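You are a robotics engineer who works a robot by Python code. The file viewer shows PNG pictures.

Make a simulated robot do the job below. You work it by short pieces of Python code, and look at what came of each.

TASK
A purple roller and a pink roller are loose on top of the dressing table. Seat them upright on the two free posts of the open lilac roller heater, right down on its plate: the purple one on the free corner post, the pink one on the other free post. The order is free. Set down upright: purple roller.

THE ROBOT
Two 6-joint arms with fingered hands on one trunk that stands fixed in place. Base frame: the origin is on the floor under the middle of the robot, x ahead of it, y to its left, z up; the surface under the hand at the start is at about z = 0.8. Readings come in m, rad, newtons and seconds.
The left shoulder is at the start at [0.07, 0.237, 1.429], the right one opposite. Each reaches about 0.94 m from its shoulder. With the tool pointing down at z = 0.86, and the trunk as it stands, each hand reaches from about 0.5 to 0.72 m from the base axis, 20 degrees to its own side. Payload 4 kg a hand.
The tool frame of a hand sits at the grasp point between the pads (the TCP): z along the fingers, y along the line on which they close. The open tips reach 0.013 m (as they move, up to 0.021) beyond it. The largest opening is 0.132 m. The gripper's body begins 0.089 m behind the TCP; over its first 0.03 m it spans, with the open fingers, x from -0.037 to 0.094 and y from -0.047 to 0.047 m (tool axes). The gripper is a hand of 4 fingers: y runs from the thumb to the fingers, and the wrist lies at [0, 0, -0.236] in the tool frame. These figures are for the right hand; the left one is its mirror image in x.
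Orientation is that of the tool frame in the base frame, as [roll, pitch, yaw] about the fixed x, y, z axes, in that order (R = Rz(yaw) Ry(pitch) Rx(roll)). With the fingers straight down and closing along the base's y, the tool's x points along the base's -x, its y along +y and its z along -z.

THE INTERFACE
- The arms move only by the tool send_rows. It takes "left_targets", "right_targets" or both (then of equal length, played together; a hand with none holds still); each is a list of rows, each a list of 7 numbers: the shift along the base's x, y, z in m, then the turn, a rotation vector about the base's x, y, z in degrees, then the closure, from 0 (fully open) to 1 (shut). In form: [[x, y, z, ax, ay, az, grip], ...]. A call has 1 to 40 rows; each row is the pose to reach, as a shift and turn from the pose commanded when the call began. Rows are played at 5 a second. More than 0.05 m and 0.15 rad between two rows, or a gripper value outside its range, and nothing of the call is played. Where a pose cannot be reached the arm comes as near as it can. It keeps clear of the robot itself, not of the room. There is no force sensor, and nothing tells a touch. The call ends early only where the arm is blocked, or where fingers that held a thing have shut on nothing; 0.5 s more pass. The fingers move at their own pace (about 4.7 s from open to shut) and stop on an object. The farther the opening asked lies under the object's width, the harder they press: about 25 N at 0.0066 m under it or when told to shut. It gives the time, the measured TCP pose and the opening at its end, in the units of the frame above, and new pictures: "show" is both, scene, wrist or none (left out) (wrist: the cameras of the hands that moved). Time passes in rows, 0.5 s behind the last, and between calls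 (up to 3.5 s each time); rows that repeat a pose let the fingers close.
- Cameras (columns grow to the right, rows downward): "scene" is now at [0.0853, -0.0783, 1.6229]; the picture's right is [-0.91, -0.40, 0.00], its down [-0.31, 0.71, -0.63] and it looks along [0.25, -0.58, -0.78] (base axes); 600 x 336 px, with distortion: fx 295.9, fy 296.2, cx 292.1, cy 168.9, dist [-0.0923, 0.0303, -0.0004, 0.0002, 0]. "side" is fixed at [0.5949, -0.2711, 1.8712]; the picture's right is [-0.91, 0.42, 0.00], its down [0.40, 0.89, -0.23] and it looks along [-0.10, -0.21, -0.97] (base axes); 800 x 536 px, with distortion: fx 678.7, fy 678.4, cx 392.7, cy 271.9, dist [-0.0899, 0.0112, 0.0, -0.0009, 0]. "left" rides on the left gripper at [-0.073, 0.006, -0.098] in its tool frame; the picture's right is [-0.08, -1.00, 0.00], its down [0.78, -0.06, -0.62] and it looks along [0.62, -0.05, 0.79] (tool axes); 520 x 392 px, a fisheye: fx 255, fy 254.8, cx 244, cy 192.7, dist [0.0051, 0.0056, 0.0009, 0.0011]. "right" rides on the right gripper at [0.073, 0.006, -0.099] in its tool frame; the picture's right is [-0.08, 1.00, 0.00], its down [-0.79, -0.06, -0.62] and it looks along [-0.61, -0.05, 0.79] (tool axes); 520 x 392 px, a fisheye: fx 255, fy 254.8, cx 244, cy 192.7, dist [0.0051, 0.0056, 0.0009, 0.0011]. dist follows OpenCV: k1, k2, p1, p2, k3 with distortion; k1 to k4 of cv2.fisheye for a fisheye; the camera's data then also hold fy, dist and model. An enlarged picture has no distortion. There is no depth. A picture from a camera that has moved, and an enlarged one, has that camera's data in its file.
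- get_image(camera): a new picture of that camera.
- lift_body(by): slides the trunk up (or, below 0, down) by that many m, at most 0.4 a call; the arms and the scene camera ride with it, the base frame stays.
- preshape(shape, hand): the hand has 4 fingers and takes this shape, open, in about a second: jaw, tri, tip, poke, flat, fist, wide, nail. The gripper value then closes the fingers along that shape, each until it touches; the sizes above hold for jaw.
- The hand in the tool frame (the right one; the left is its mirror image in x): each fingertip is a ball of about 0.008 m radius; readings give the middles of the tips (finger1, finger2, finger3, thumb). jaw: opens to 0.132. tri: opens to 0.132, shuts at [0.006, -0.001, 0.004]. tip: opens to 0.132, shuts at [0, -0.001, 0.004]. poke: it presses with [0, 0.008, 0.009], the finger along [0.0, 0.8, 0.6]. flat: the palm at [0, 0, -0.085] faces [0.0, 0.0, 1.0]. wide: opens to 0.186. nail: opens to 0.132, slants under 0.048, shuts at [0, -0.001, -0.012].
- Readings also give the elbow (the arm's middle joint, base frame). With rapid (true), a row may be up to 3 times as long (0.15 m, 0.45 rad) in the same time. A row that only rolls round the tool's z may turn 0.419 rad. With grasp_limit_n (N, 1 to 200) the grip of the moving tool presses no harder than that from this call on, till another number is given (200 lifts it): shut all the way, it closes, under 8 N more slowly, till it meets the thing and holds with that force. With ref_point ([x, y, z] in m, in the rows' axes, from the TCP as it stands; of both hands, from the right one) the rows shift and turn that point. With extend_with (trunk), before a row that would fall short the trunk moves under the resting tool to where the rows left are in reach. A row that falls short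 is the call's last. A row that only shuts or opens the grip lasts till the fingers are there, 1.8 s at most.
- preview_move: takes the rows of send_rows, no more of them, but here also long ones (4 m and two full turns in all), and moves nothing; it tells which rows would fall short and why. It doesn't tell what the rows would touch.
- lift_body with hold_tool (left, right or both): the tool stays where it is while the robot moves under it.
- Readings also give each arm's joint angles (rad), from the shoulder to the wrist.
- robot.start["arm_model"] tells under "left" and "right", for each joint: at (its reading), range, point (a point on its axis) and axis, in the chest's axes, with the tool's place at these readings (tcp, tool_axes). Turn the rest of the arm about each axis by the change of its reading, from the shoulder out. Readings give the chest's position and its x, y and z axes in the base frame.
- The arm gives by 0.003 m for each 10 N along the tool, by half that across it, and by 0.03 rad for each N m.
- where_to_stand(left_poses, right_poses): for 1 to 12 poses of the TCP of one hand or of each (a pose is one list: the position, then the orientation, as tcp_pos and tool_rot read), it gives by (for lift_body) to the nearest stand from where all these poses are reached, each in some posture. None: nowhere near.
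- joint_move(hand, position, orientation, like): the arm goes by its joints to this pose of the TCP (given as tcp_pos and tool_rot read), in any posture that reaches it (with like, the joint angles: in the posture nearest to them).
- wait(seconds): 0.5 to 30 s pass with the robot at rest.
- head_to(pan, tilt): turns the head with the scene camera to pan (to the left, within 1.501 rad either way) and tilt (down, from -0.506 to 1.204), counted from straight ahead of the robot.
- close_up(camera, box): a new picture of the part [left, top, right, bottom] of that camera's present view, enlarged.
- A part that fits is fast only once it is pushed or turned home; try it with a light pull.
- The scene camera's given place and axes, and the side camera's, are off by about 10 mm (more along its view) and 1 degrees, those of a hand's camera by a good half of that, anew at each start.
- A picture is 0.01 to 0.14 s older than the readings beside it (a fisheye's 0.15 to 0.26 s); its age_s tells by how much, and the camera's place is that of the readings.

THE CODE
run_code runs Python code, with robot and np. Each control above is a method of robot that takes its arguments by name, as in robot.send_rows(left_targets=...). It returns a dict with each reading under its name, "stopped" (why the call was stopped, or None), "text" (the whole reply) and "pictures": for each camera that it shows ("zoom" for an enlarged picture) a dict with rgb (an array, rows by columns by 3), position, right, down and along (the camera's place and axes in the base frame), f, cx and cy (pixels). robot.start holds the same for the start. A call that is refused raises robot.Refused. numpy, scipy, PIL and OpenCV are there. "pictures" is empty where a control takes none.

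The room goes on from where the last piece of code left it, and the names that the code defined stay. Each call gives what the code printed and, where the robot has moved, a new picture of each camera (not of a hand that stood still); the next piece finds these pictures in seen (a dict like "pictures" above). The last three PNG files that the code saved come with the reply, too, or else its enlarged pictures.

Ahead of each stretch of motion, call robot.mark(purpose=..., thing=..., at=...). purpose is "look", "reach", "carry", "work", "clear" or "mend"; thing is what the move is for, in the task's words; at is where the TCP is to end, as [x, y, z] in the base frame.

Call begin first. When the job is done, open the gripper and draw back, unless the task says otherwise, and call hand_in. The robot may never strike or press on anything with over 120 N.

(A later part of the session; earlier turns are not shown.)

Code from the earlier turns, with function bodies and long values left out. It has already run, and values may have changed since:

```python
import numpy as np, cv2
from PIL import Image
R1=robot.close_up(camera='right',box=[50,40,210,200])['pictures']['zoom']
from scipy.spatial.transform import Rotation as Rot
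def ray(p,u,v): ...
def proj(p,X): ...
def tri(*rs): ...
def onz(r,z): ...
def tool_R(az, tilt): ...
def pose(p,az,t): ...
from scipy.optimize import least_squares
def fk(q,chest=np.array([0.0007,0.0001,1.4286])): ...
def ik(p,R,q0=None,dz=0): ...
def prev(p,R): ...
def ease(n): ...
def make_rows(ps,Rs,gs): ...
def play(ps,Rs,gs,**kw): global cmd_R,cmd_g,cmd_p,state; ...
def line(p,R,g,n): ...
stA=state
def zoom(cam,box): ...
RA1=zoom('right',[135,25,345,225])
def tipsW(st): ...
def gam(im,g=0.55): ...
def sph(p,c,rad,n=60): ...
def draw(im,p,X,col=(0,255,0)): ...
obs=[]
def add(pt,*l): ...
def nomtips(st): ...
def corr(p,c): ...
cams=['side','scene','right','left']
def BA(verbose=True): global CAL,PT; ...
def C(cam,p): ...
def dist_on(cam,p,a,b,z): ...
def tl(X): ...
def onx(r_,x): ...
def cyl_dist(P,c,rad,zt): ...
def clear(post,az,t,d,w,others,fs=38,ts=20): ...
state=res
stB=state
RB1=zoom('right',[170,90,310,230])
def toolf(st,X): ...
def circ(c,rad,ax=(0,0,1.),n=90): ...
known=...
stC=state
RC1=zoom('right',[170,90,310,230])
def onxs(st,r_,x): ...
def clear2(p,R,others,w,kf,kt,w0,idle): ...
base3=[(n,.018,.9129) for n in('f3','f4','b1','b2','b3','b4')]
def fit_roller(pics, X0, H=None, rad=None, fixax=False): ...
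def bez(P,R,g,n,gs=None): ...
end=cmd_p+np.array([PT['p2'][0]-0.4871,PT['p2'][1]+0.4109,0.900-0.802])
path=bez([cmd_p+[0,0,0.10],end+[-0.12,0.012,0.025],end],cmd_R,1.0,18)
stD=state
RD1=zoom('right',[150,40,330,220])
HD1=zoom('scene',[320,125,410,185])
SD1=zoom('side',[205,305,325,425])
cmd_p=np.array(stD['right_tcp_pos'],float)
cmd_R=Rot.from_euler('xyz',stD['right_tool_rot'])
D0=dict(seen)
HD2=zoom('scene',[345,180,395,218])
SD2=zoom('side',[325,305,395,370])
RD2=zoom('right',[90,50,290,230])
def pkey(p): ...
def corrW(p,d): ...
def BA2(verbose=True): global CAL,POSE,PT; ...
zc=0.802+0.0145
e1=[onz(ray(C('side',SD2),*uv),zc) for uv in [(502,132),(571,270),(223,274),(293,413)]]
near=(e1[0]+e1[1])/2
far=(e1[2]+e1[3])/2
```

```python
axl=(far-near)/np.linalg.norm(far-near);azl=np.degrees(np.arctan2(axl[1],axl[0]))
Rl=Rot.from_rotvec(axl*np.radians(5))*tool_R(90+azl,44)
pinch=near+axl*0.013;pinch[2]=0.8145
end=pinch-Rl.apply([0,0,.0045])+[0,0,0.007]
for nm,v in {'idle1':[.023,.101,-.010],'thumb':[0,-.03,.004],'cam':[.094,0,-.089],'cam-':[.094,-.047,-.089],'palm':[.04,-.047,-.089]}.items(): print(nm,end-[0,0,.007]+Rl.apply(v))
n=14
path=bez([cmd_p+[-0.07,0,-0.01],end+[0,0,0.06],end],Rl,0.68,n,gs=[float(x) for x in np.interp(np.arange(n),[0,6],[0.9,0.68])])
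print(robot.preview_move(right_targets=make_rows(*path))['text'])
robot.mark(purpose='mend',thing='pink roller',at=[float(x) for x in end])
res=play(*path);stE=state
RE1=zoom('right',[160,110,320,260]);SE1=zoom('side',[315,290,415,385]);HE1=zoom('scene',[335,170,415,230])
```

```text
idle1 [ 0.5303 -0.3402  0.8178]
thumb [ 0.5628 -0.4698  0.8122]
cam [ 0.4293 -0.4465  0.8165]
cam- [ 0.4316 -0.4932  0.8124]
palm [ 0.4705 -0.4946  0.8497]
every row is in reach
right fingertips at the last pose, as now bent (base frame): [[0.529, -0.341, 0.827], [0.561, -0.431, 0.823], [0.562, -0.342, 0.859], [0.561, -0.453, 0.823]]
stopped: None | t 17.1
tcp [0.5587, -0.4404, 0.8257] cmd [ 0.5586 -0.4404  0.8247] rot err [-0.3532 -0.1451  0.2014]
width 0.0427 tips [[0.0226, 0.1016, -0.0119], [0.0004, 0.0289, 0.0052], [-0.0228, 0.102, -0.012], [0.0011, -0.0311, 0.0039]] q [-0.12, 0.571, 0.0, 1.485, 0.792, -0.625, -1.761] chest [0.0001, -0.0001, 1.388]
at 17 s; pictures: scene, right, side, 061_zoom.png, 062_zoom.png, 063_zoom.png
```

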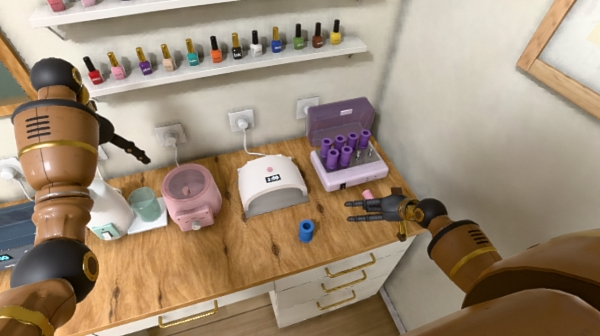

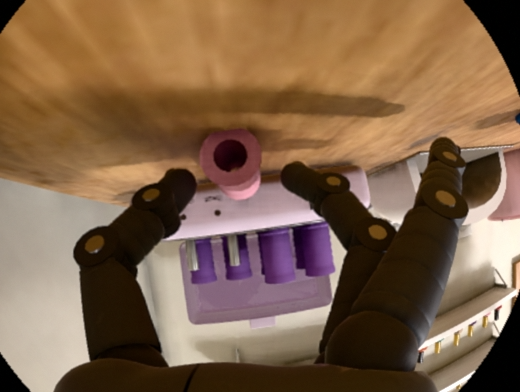

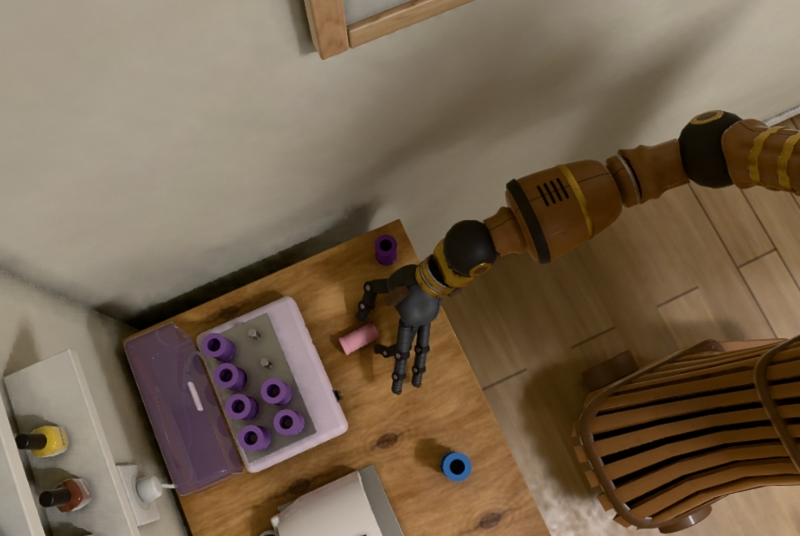

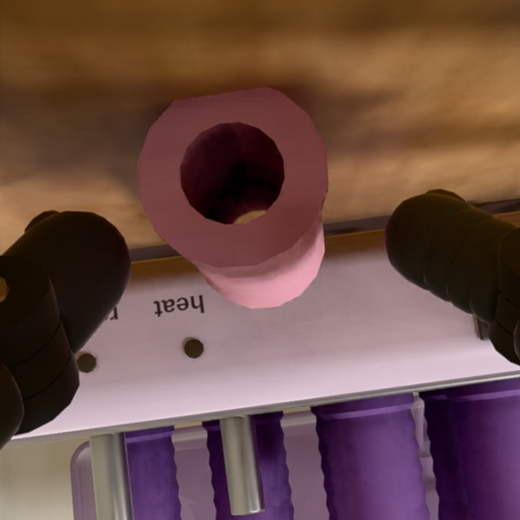

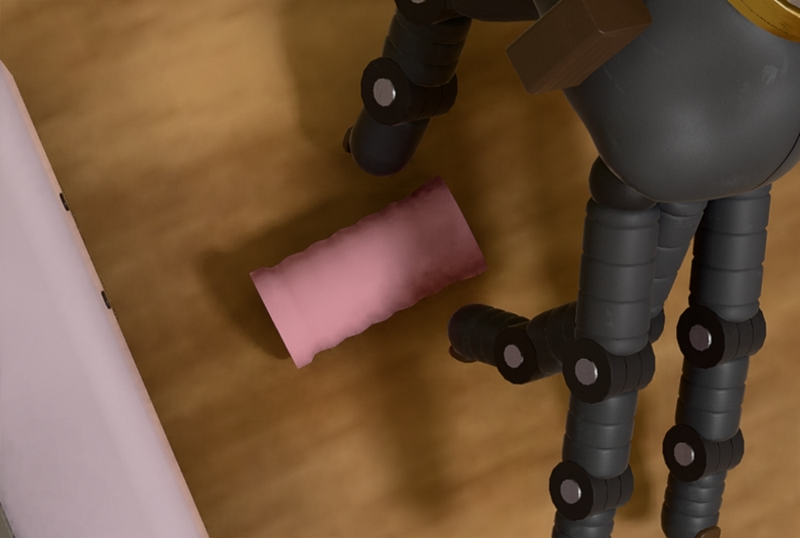

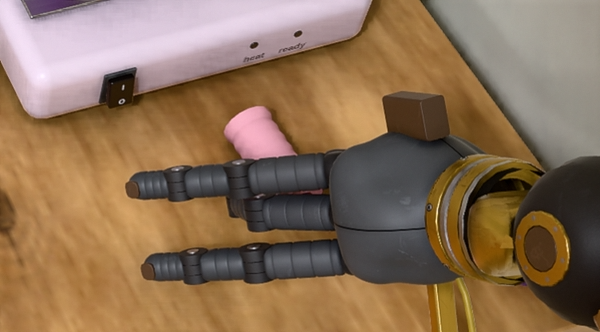

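```python
r_=C('right',RE1);s_=C('side',SE1)
N=tri(ray(r_,232.5,173.5),ray(s_,463.5,223));F=tri(ray(r_,262,245),ray(s_,274,320.5))
f_=tri(ray(r_,435,240),ray(s_,475,332));t_=tri(ray(r_,76,265),ray(s_,383,144))
print(N,F,f_,t_,sep='\n');print(toolf(stE,f_[0]),toolf(stE,t_[0]));print(nomtips(stE))
u=(f_[0]-t_[0]);u/=np.linalg.norm(u);mid=(f_[0]-.008*u+t_[0]+.0096*u)/2
a=(F[0]-N[0]);a/=np.linalg.norm(a);s=(mid-N[0])@a;print('axis',a,'u',u,'angle',np.degrees(np.arcsin(a@u)),'along',s,'offset',N[0]+a*s-mid)
RE2=zoom('right',[150,155,210,215]);RE3=zoom('right',[270,148,330,208])
ims=[]
for p in (RE2,RE3):
    im=gam(p['rgb']).copy();q=C('right',p)
    for c,rr in zip(nomtips(stE),(.008,.0096)): draw(im,q,sph(q,c,rr))
    for c,rr in zip((f_[0],t_[0]),(.008,.0096)): draw(im,q,sph(q,c,rr),(255,0,0))
    ims.append(im)
Image.fromarray(np.hstack(ims)).save('tips.png')
```

```text
(array([ 0.5492, -0.4414,  0.8134]), [0.0004953103523853203, 0.0004953103523852565])
(array([ 0.6086, -0.4382,  0.8136]), [0.0002945105478185612, 0.00029451054781847586])
(array([ 0.5593, -0.4103,  0.826 ]), [0.00034976137999875824, 0.00034976137999881207])
(array([ 0.5608, -0.4695,  0.822 ]), [0.00020595875868849626, 0.00020595875868873283])
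[-0.0001  0.03    0.003 ] [ 0.0005 -0.0294  0.0014]
[[ 0.5606 -0.4107  0.8245]
 [ 0.5629 -0.4709  0.8205]]
axis [0.9985 0.0541 0.0026] u [-0.0254  0.9974  0.0677] angle 1.6505227166007495 along 0.010962475199198777 offset [ 0.0001 -0.0017 -0.0106]
at 17 s; pictures: tips.png
```

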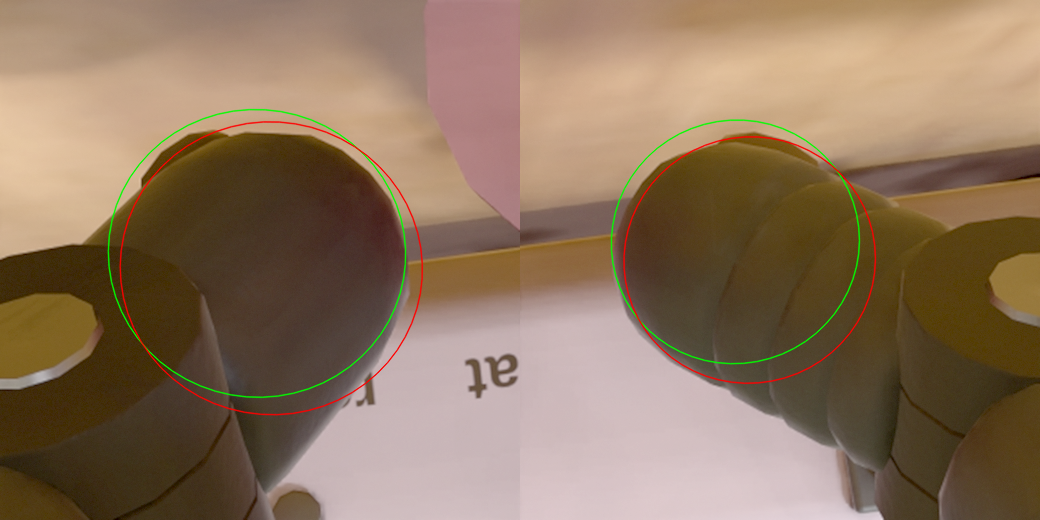

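```python
for st,p in((robot.start,R1),(stA,RA1),(stB,RB1),(stC,RC1),(stD,RD1),(stE,RE1)):
    R=Rot.from_euler('xyz',st['right_tool_rot']);print(toolf(st,p['position']),R.inv().apply(p['along']),R.inv().apply(p['right']))
f_=tri(ray(C('right',RE3),218,265),ray(s_,475,332));t_=tri(ray(C('right',RE2),264,277),ray(s_,383,144))
u=(f_[0]-t_[0]);u/=np.linalg.norm(u);mid=(f_[0]-.008*u+t_[0]+.0096*u)/2
s=(mid-N[0])@a;print(f_,t_,'u',u,'along',s,'offset',N[0]+a*s-mid)
chain_f=[([0,.021,.005],.008),([0,.035,-.010],.010),([0,.049,-.040],.011),([0,.03,-.085],.011)]
chain_t=[([0,-.0226,.0035],.0096),([0,-.030,-.0143],.012),([0,-.053,-.042],.013),([0,-.035,-.085],.013)]
def clear3(p,R,others,dw=0):
    out=[];s=np.linspace(0,1,12)[:,None]
    chains=[[(np.array(x)+[0,sg*dw/2*k,0],r_) for (x,r_),k in zip(ch,(1,.8,.3,0))] for ch,sg in((chain_f,1),(chain_t,-1))]
    chains+=[[(np.array([x,.098,-.008]),.008),(np.array([x,.03,-.085]),.011)] for x in(.023,-.023)]
    for ch in chains:
        P=np.vstack([R.apply(A*(1-s)+B*s)+p for (A,_),(B,_) in zip(ch,ch[1:])]);rr=np.concatenate([ra*(1-s[:,0])+rb*s[:,0] for (_,ra),(_,rb) in zip(ch,ch[1:])])
        out.append(min((round(float((cyl_dist(P,PT[n],r_,zt)-rr).min())*1000,1),n) for n,r_,zt in others))
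    return out
for t in (-46,-35,-25):
  for az in (-65,-60,-55,-50):
    R=tool_R(az,t);p=np.array([*PT['p2'][:2],.8517+.047])-R.apply([0,0,.0045])
    q,e,pts=ik(p,R,q0=[.6,.4,0,.8,.8,-1.,.5],dz=-0.04)
    print(t,az,clear3(p,R,base3+[('p1',.006,.8874)],.008),q.round(2),round(e,4),pts[5],p+R.apply([.023,.1,-.01]))
```

```text
[ 0.0737  0.0053 -0.0974] [-0.6141 -0.0489  0.7877] [-0.0787  0.997   0.0005]
[ 0.0747  0.0055 -0.1001] [-0.6156 -0.0489  0.7865] [-0.0792  0.9969  0.    ]
[ 0.0733  0.006  -0.0982] [-0.615  -0.0502  0.787 ] [-0.0789  0.9969  0.0019]
[ 0.0742  0.0063 -0.0987] [-0.6142 -0.0503  0.7875] [-0.0778  0.997   0.003 ]
[ 0.0737  0.0062 -0.1005] [-0.6163 -0.0498  0.786 ] [-0.0766  0.997   0.0031]
[ 0.0731  0.0054 -0.0998] [-0.6161 -0.049   0.7861] [-0.0758  0.9972  0.0028]
(array([ 0.5593, -0.4104,  0.8262]), [0.0005124438089361629, 0.0005124438089361648]) (array([ 0.5608, -0.4697,  0.8225]), [0.00048018613261402676, 0.00048018613261383274]) u [-0.0239  0.9977  0.0628] along 0.010954267381804926 offset [ 0.0001 -0.0015 -0.0109]
-46 -65 [(11.5, 'p1'), (-0.6, 'f3'), (15.2, 'b1'), (30.7, 'p1')] [ 0.5   0.51  0.    0.9   1.1  -0.93  0.57] 0.0 [ 0.5639 -0.5269  1.066 ] [ 0.7681 -0.5419  0.9253]
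-46 -60 [(12.6, 'p1'), (1.3, 'f3'), (11.0, 'b1'), (30.0, 'b1')] [ 0.55  0.51  0.    0.8   1.16 -0.99  0.43] 0.0 [ 0.5709 -0.5403  1.066 ] [ 0.7756 -0.5375  0.9253]
-46 -55 [(13.7, 'b1'), (3.4, 'f3'), (7.9, 'b1'), (24.0, 'b1')] [ 0.63  0.51  0.    0.68  1.2  -1.05  0.28] 0.0 [ 0.579 -0.553  1.066] [ 0.7827 -0.5324  0.9253]
-46 -50 [(11.0, 'b1'), (5.6, 'f3'), (6.2, 'b1'), (18.3, 'b1')] [ 0.73  0.51  0.    0.51  1.21 -1.1   0.11] 0.0 [ 0.5882 -0.565   1.066 ] [ 0.7894 -0.5267  0.9253]
-35 -65 [(13.1, 'p1'), (-0.8, 'f3'), (12.2, 'b1'), (33.9, 'p1')] [ 0.59  0.47  0.    0.87  0.84 -1.09  0.71] 0.0 [ 0.5957 -0.512   1.096 ] [ 0.7726 -0.5398  0.9238]
-35 -60 [(14.5, 'p1'), (1.2, 'f3'), (8.4, 'b1'), (30.8, 'b1')] [ 0.64  0.48  0.    0.79  0.88 -1.11  0.58] 0.0 [ 0.6013 -0.5227  1.096 ] [ 0.7799 -0.535   0.9238]
-35 -55 [(12.4, 'b1'), (3.3, 'f3'), (5.8, 'b1'), (24.8, 'b1')] [ 0.7   0.48  0.    0.69  0.91 -1.14  0.44] 0.0 [ 0.6077 -0.5329  1.096 ] [ 0.7868 -0.5295  0.9238]
-35 -50 [(9.7, 'b1'), (5.5, 'f3'), (4.7, 'b1'), (19.0, 'b1')] [ 0.77  0.48  0.    0.56  0.93 -1.17  0.29] 0.0 [ 0.6151 -0.5424  1.096 ] [ 0.7932 -0.5235  0.9238]
-25 -65 [(14.2, 'p1'), (-0.9, 'f3'), (9.6, 'b1'), (36.7, 'b1')] [ 0.71  0.43  0.    0.76  0.63 -1.21  0.76] 0.0 [ 0.6286 -0.4967  1.117 ] [ 0.7764 -0.5381  0.9216]
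-25 -60 [(13.6, 'b1'), (1.1, 'f3'), (6.2, 'b1'), (30.4, 'b1')] [ 0.75  0.43  0.    0.69  0.66 -1.22  0.64] 0.0 [ 0.6327 -0.5045  1.117 ] [ 0.7836 -0.5329  0.9216]
-25 -55 [(10.9, 'b1'), (3.1, 'f3'), (4.1, 'b1'), (24.2, 'b1')] [ 0.8   0.43  0.    0.6   0.68 -1.22  0.52] 0.0 [ 0.6375 -0.512   1.117 ] [ 0.7902 -0.5271  0.9216]
-25 -50 [(8.4, 'b1'), (5.3, 'f3'), (3.5, 'b1'), (18.2, 'b1')] [ 0.86  0.43  0.    0.49  0.69 -1.22  0.38] 0.0 [ 0.6429 -0.5191  1.117 ] [ 0.7964 -0.5208  0.9216]
at 17 s; pictures: none, as the robot has not moved
```

```python
end=cmd_p+np.array([0.003,-0.0014,-0.0109])
robot.mark(purpose='mend',thing='pink roller',at=[float(x) for x in end])
res=play(*line(end,cmd_R,0.75,4));stF=state
BOX=[165,130,305,240]
RF1=zoom('right',BOX);SF1=zoom('side',[315,290,415,385])
Image.fromarray(cv2.resize(gam(RF1['rgb'],.6),None,fx=2,fy=2,interpolation=cv2.INTER_CUBIC)).save('a.png');Image.fromarray(SF1['rgb']).save('b.png')
```

```text
stopped: None | t 18.4
tcp [0.5614, -0.4423, 0.816] cmd [ 0.5616 -0.4418  0.8138] rot err [-0.5241 -0.3695  0.1561]
width 0.0321 tips [[0.0234, 0.1025, -0.0121], [-0.0002, 0.0252, 0.0047], [-0.0235, 0.1029, -0.0124], [-0.0008, -0.0248, 0.0039]] q [-0.101, 0.552, 0.0, 1.443, 0.808, -0.611, -1.805] chest [0.0006, 0.0007, 1.3882]
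at 18 s; pictures: scene, right, side, a.png, b.png
```

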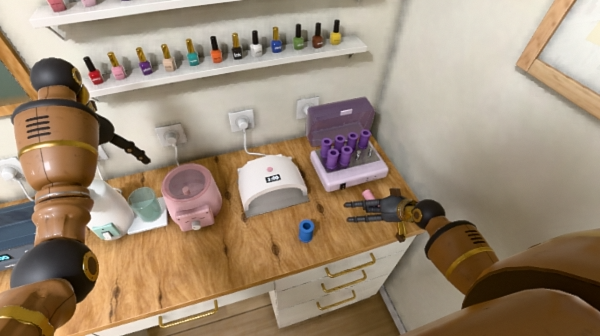

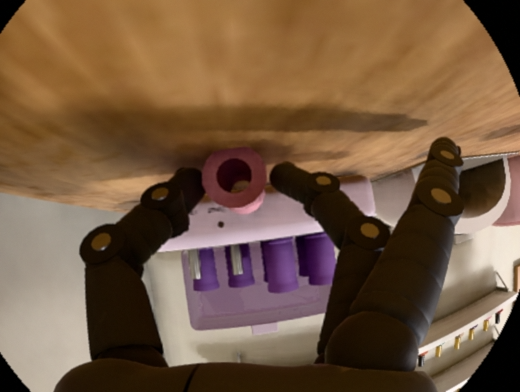

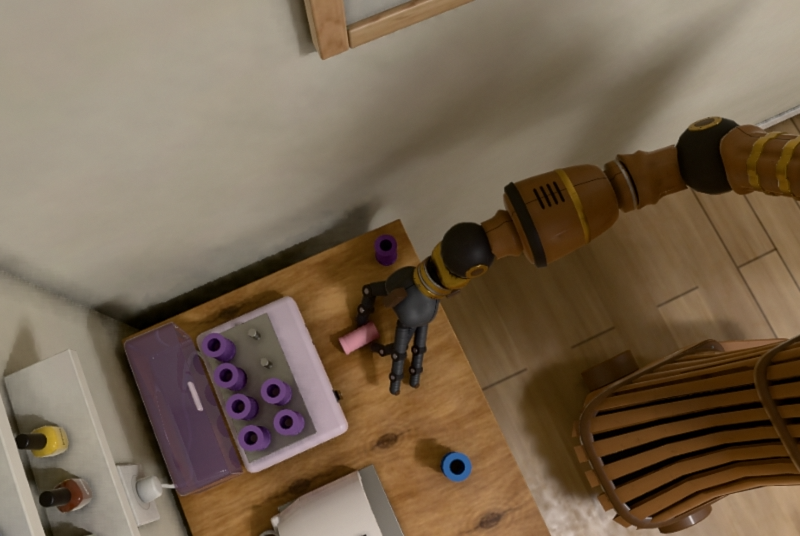

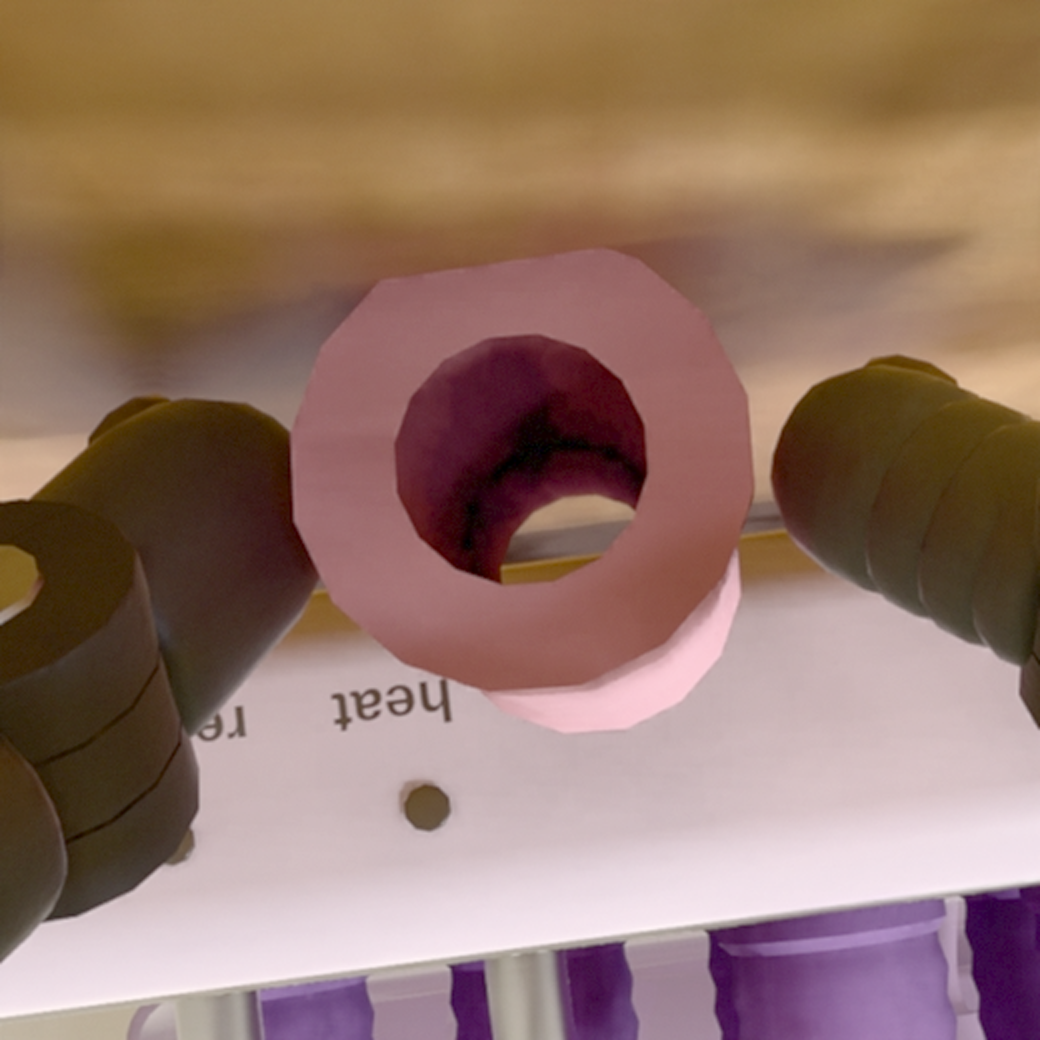

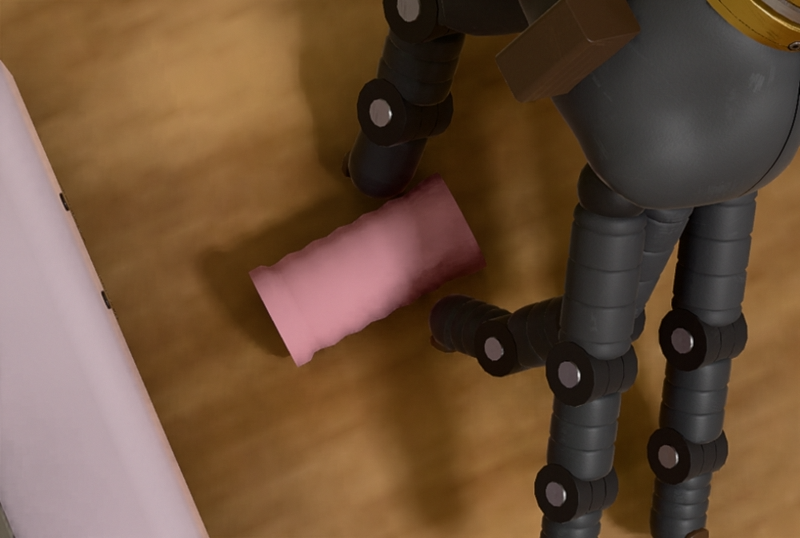

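```python
g2=cmd_p+np.array([0.0005,-0.0008,-0.0006])
robot.mark(purpose='mend',thing='pink roller',at=[float(x) for x in g2])
res=play([g2,g2],[cmd_R]*2,[0.75,1.0],grasp_limit_n=2);stG=state
RG1=zoom('right',BOX);SG1=zoom('side',[315,290,415,385])
def show(p,name,g=.6,k=2): Image.fromarray(cv2.resize(gam(p['rgb'],g),None,fx=k,fy=k,interpolation=cv2.INTER_CUBIC)).save(name)
show(RG1,'a.png');show(SG1,'b.png',.8,1)
```

```text
stopped: None | t 19.5
tcp [0.5634, -0.4445, 0.8158] cmd [ 0.5621 -0.4426  0.8132] rot err [-0.2296 -0.1486  0.1486]
width 0.0275 tips [[0.0234, 0.1008, -0.0099], [0.0, 0.0211, 0.0055], [-0.0226, 0.0994, -0.0104], [0.0005, -0.0228, 0.0032]] q [-0.094, 0.555, 0.0, 1.435, 0.82, -0.613, -1.812] chest [0.0008, 0.0005, 1.3882]
at 19 s; pictures: scene, right, side, a.png, b.png
```

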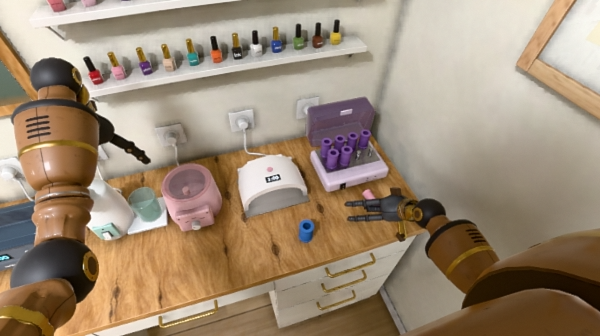

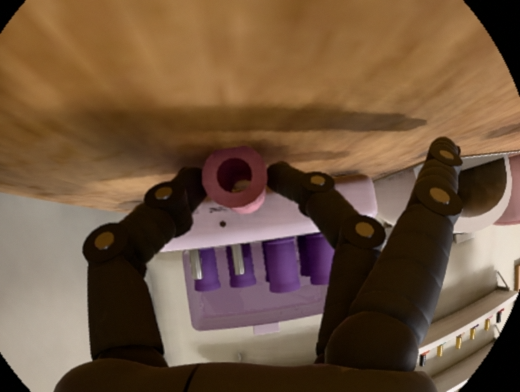

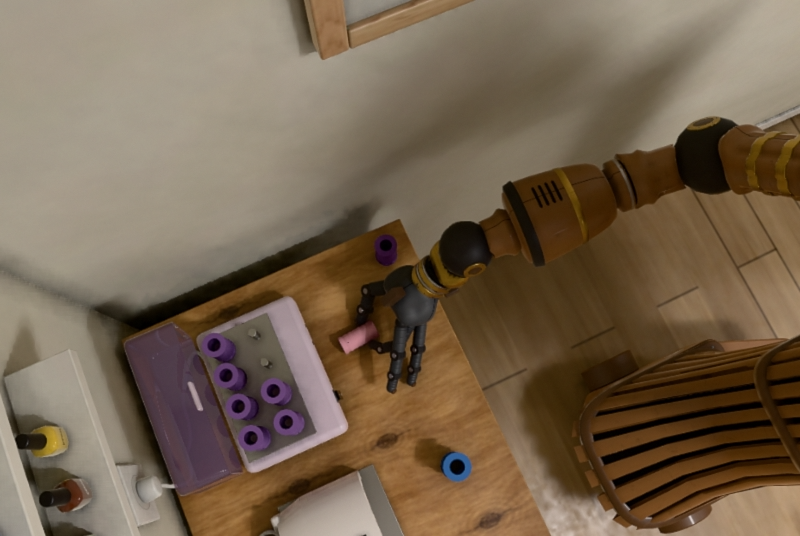

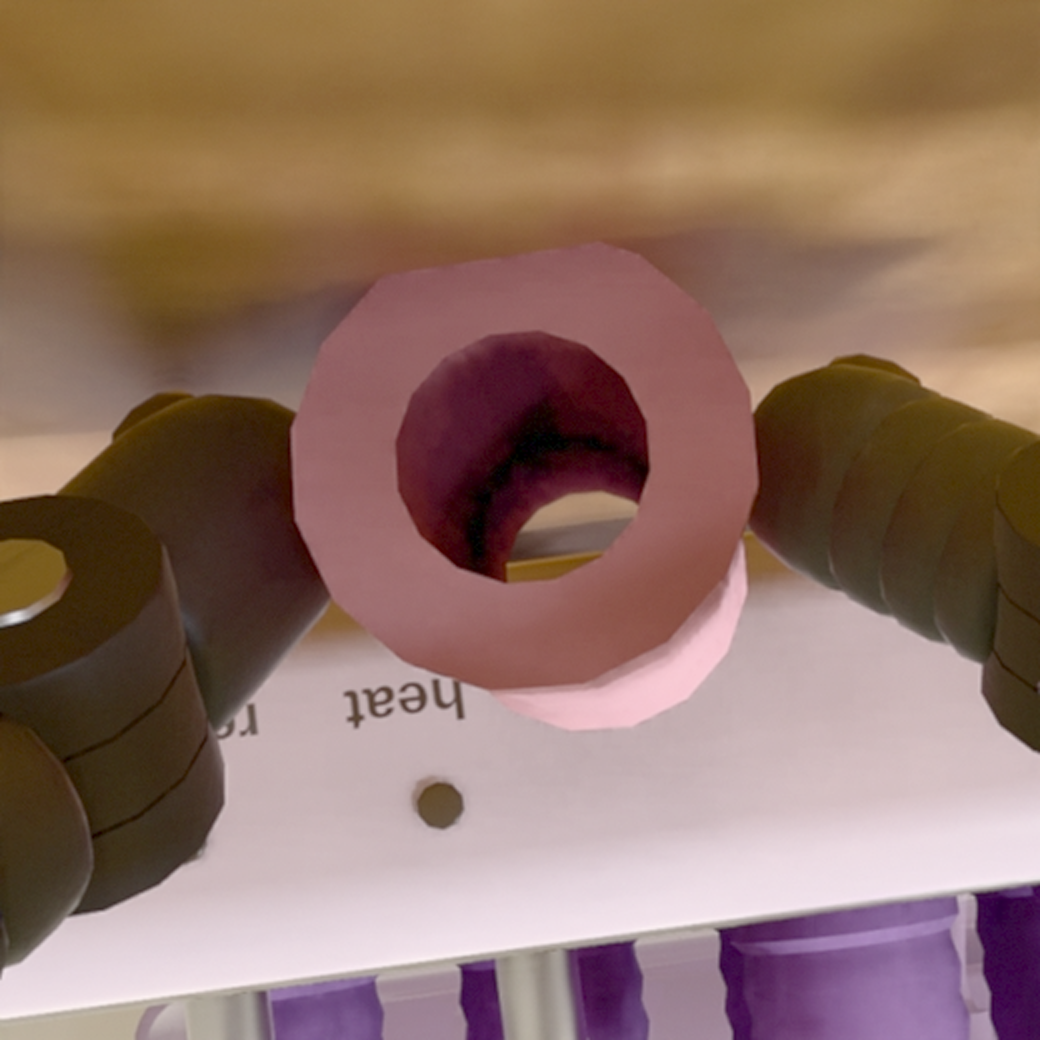

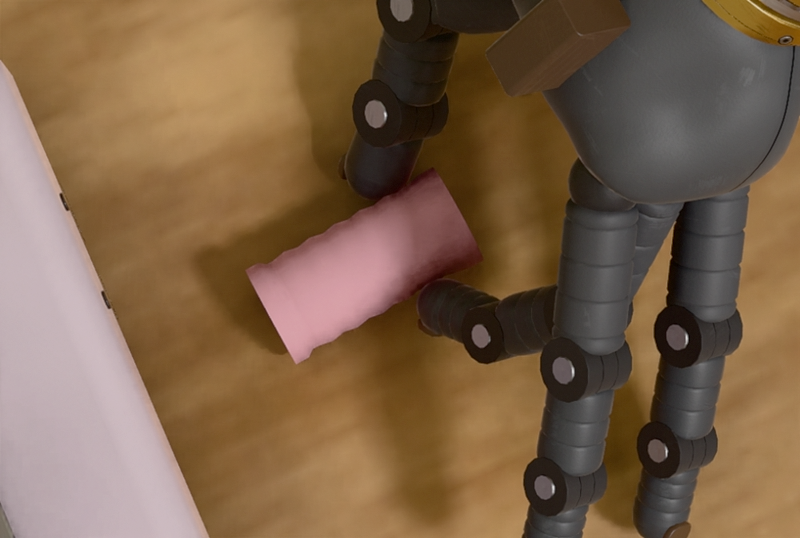

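```python
end=cmd_p+np.array([0.008,0.0,0.025])
robot.mark(purpose='mend',thing='pink roller',at=[float(x) for x in end])
res=play(*line(end,cmd_R,1.0,5));stH=state
RH1=zoom('right',BOX);SH1=zoom('side',[315,290,415,385]);HH1=zoom('scene',[335,165,415,225])
show(RH1,'a.png');show(SH1,'b.png',.8,1);show(HH1,'c.png',1,1)
```

```text
stopped: None | t 20.9
tcp [0.5695, -0.4422, 0.8399] cmd [ 0.5701 -0.4426  0.8382] rot err [0.0712 0.1854 0.2545]
width 0.0259 tips [[0.0233, 0.0955, -0.0062], [0.0, 0.0211, 0.0055], [-0.023, 0.0956, -0.0062], [-0.0002, -0.0224, 0.0039]] q [-0.089, 0.583, 0.0, 1.491, 0.799, -0.663, -1.747] chest [-0.0, 0.001, 1.3887]
at 21 s; pictures: scene, right, side, a.png, b.png, c.png
```

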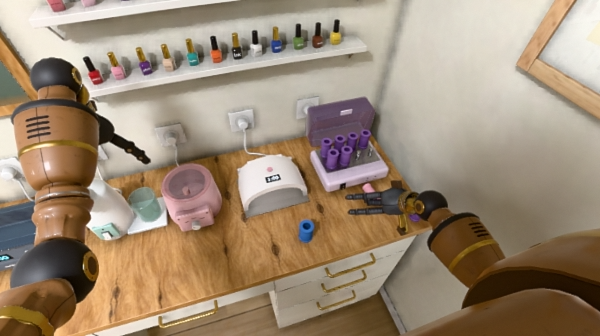

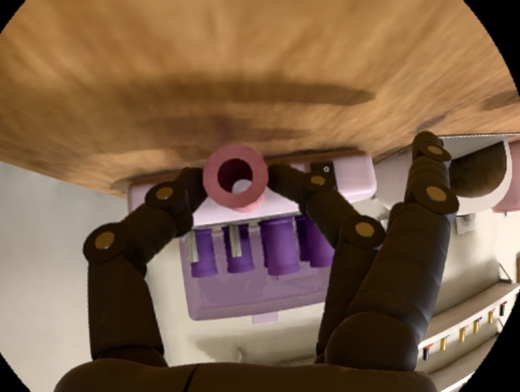

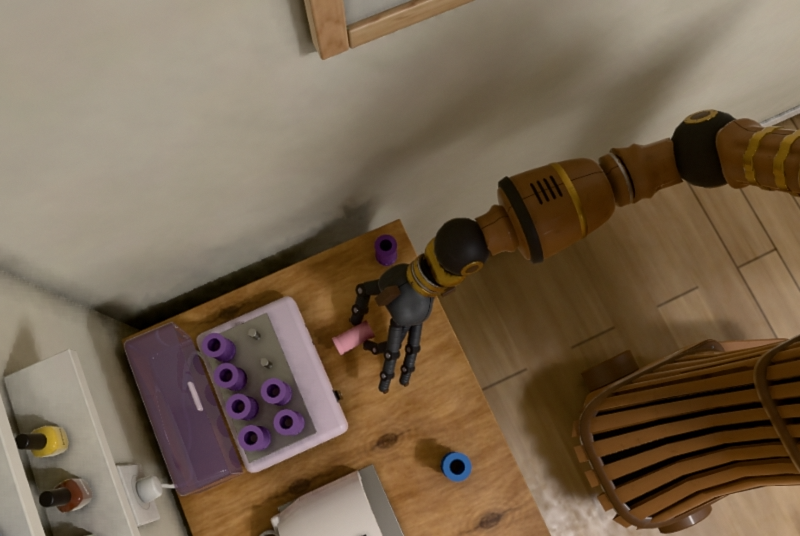

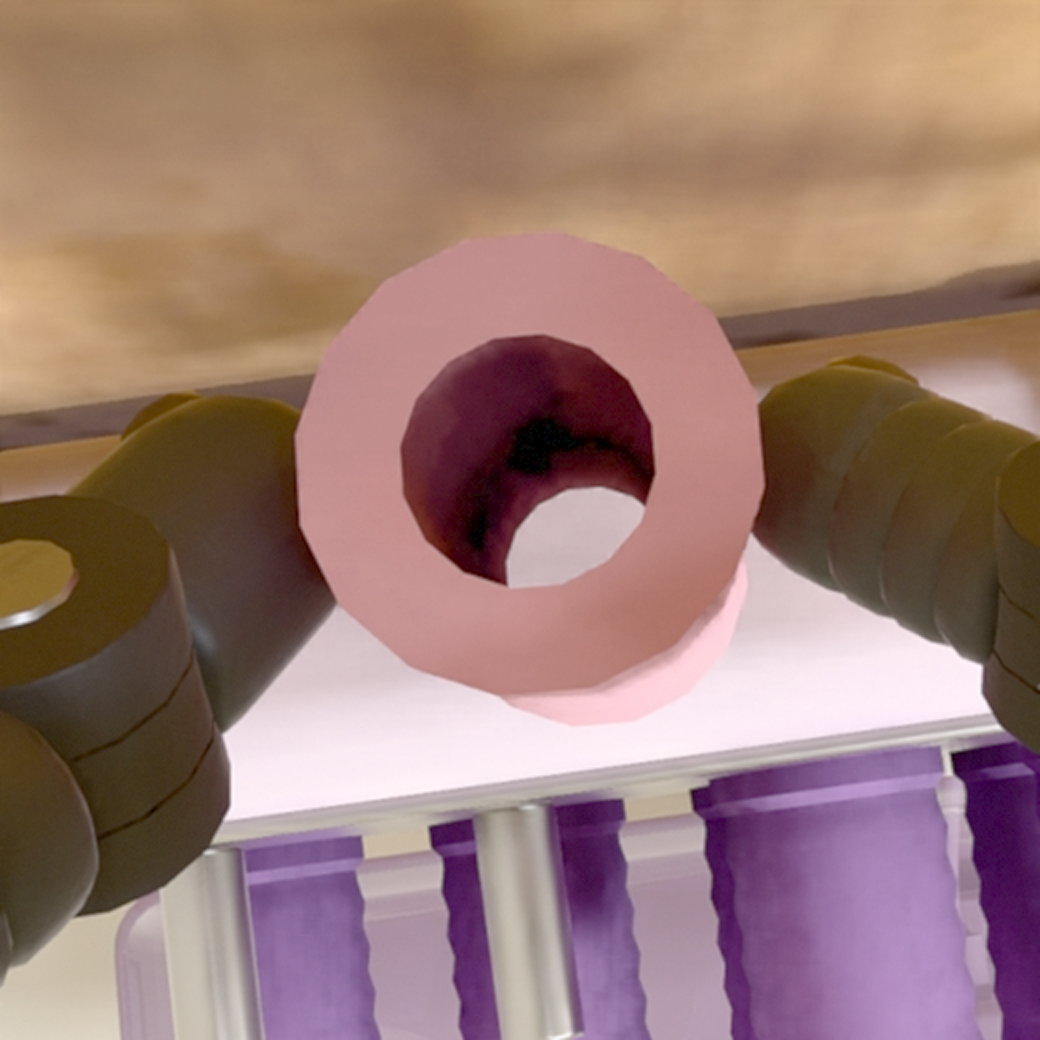

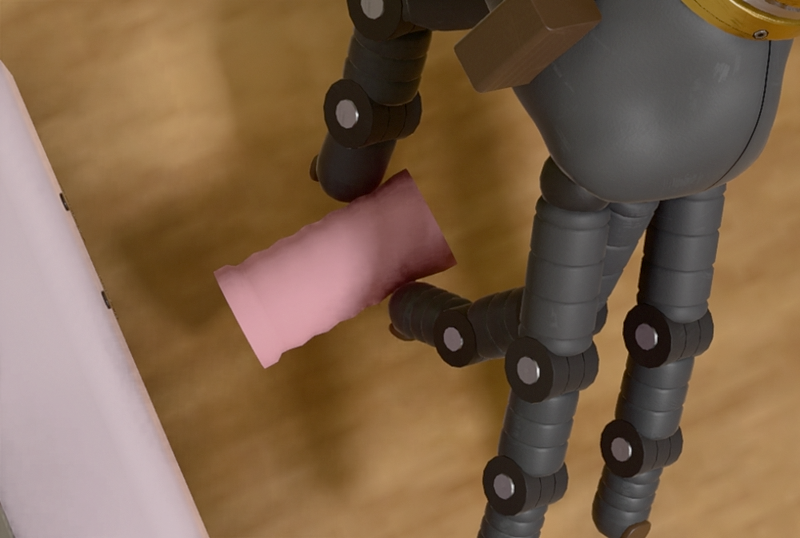

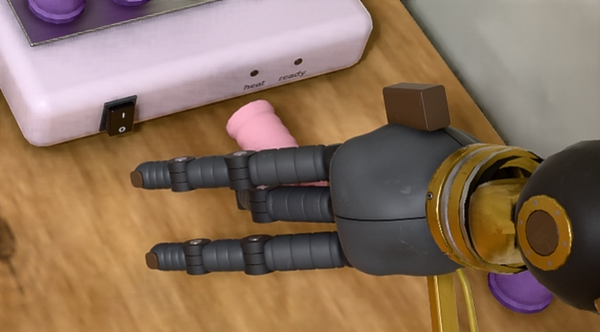

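```python
r_=C('right',RH1);s_=C('side',SH1)
N=tri(ray(r_,263.8,230.3),ray(s_,432.5,216));F=tri(ray(r_,295.3,285.8),ray(s_,240,319))
RH=Rot.from_euler('xyz',stH['right_tool_rot'])
up_t=RH.inv().apply((N[0]-F[0])/np.linalg.norm(N[0]-F[0]));print(N,F,'up in tool',up_t,np.degrees(np.arctan2(up_t[0],-up_t[2])),toolf(stH,N[0]),toolf(stH,F[0]))
top_t=toolf(stH,N[0]);bot_t=toolf(stH,F[0])
bx=tri(ray(s_,528,35),ray(C('scene',HH1),415,106));print('box',bx,toolf(stH,bx[0]))
def upright(az,up_t):
    R=tool_R(az,-np.degrees(np.arctan2(up_t[0],-up_t[2])));v=R.apply(up_t);c=np.cross(v,[0,0,1.])
    return Rot.from_rotvec(c)*R
Rv=upright(-53,up_t)
def trap(n,k=3):
    v=np.minimum(1,np.minimum(np.arange(1,n+1),np.arange(n,0,-1))/(k+.0));return np.cumsum(v)/v.sum()
dv=(Rv*cmd_R.inv()).as_rotvec();n=int(np.ceil(np.linalg.norm(dv)/0.147))+2;s=trap(n);print(np.degrees(np.linalg.norm(dv)),n)
end=np.array([0.585,-0.43,0.866])
ps=[cmd_p+(end-cmd_p)*np.array([a,a,min(1,1.6*a)]) for a in s];Rs=[Rot.from_rotvec(dv*a)*cmd_R for a in s]
path=(ps,Rs,[1.0]*n);q=stH['right_joint angles'];bt=toolf(stH,bx[0])
for p,R in list(zip(ps,Rs))[1::2]:
    q,e,pts=ik(p,R,q0=q,dz=-.04);u_=R.apply(up_t)
    print(q.round(2),round(e,4),'wrist y %.3f elbow y %.3f'%(pts[5][1],pts[3][1]),'roller low %.3f'%((p+R.apply(bot_t))[2]-.015*np.hypot(*u_[:2])),'box',p+R.apply(bt),'idle',p+R.apply([0,.095,-.006]))
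print(robot.preview_move(right_targets=make_rows(*path))['text'])
```

```text
(array([ 0.557 , -0.4428,  0.836 ]), [0.00016368153141568389, 0.00016368153141568662]) (array([ 0.6165, -0.439 ,  0.8347]), [9.111690143202889e-05, 9.111690143218908e-05]) up in tool [ 0.7063 -0.011  -0.7079] 44.9357758534278 [ 0.0118 -0.0003 -0.0058] [-0.0304  0.0003  0.0364]
box (array([ 0.5207, -0.4547,  0.9548]), [0.0001300895855020689, 0.00013008958550219066]) [-0.0442  0.0003 -0.1174]
152.76996349009937 21
[-0.08  0.58  0.    1.49  0.78 -0.7  -1.59] 0.0 wrist y -0.465 elbow y -0.433 roller low 0.819 box [ 0.5247 -0.4601  0.9557] idle [ 0.572  -0.3492  0.862 ]
[-0.05  0.59  0.    1.5   0.79 -0.78 -1.31] 0.0 wrist y -0.467 elbow y -0.435 roller low 0.819 box [ 0.5305 -0.4717  0.9592] idle [ 0.5933 -0.3555  0.8825]
[-0.02  0.6   0.    1.49  0.82 -0.86 -1.05] 0.0 wrist y -0.472 elbow y -0.438 roller low 0.819 box [ 0.5335 -0.4834  0.9601] idle [ 0.6135 -0.3682  0.8995]
[ 0.01  0.61  0.    1.47  0.87 -0.92 -0.81] 0.0 wrist y -0.479 elbow y -0.441 roller low 0.818 box [ 0.5337 -0.4941  0.9586] idle [ 0.6313 -0.3863  0.912 ]
[ 0.04  0.62  0.    1.44  0.94 -0.96 -0.58] 0.0 wrist y -0.488 elbow y -0.445 roller low 0.818 box [ 0.5311 -0.503   0.9552] idle [ 0.6453 -0.4081  0.9193]
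[ 0.06  0.63  0.    1.41  1.02 -0.99 -0.35] 0.0 wrist y -0.498 elbow y -0.449 roller low 0.818 box [ 0.5262 -0.5091  0.9506] idle [ 0.6546 -0.4319  0.9213]
[ 0.08  0.64  0.    1.38  1.1  -1.01 -0.14] 0.0 wrist y -0.509 elbow y -0.451 roller low 0.817 box [ 0.5193 -0.5121  0.9429] idle [ 0.6586 -0.4557  0.9155]
[ 0.09  0.65  0.    1.34  1.18 -1.01  0.06] 0.0 wrist y -0.518 elbow y -0.452 roller low 0.816 box [ 0.5112 -0.5114  0.9333] idle [ 0.6571 -0.4776  0.9032]
[ 0.1   0.65  0.    1.3   1.27 -0.99  0.27] 0.0 wrist y -0.526 elbow y -0.453 roller low 0.816 box [ 0.5026 -0.5071  0.9248] idle [ 0.6503 -0.4957  0.8874]
[ 0.09  0.65  0.    1.28  1.33 -0.97  0.44] 0.0 wrist y -0.531 elbow y -0.453 roller low 0.818 box [ 0.4957 -0.5009  0.9189] idle [ 0.641  -0.5067  0.8723]
every row is in reach
right fingertips at the last pose, as now bent (base frame): [[0.651, -0.499, 0.887], [0.6, -0.445, 0.864], [0.625, -0.518, 0.854], [0.573, -0.41, 0.865]]
at 21 s; pictures: scene, side
```

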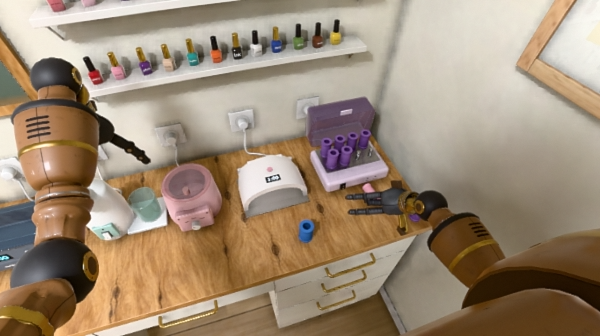

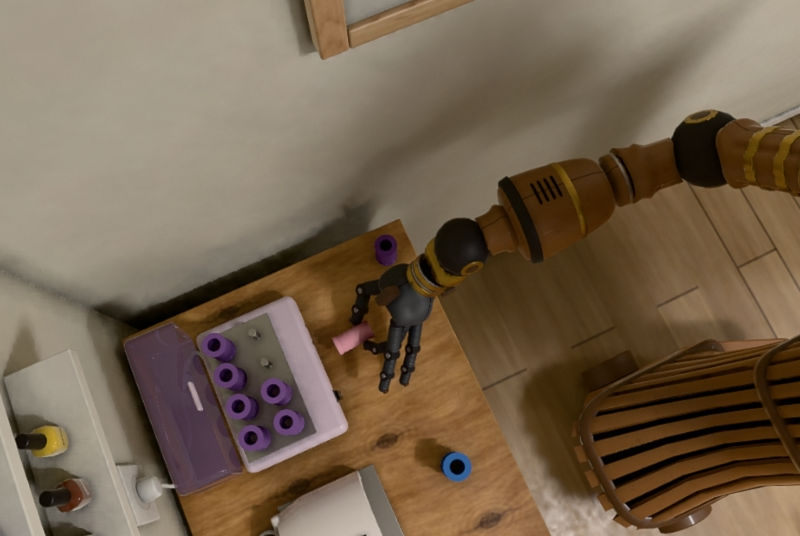

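```python
end=np.array([0.580,-0.432,0.866])
ps=[cmd_p+(end-cmd_p)*np.array([a,a,min(1,1.6*a)]) for a in s]
robot.mark(purpose='mend',thing='pink roller',at=[float(x) for x in end])
res=play(ps,Rs,[1.0]*n);stI=state
RI1=zoom('right',BOX);SI1=zoom('side',[305,290,405,385]);HI1=zoom('scene',[335,155,415,215])
show(RI1,'a.png');show(SI1,'b.png',.8,1);show(HI1,'c.png',1,1)
```

```text
stopped: None | t 25.6
tcp [0.58, -0.4322, 0.8665] cmd [ 0.58  -0.432  0.866] rot err [-0.104  -0.0614  0.0643]
width 0.0259 tips [[0.0233, 0.0955, -0.0062], [0.0, 0.0211, 0.0055], [-0.023, 0.0956, -0.0062], [-0.0002, -0.0224, 0.0039]] q [0.072, 0.665, 0.0, 1.292, 1.361, -0.956, 0.48] chest [-0.0, 0.0008, 1.3887]
at 26 s; pictures: scene, right, side, a.png, b.png, c.png
```

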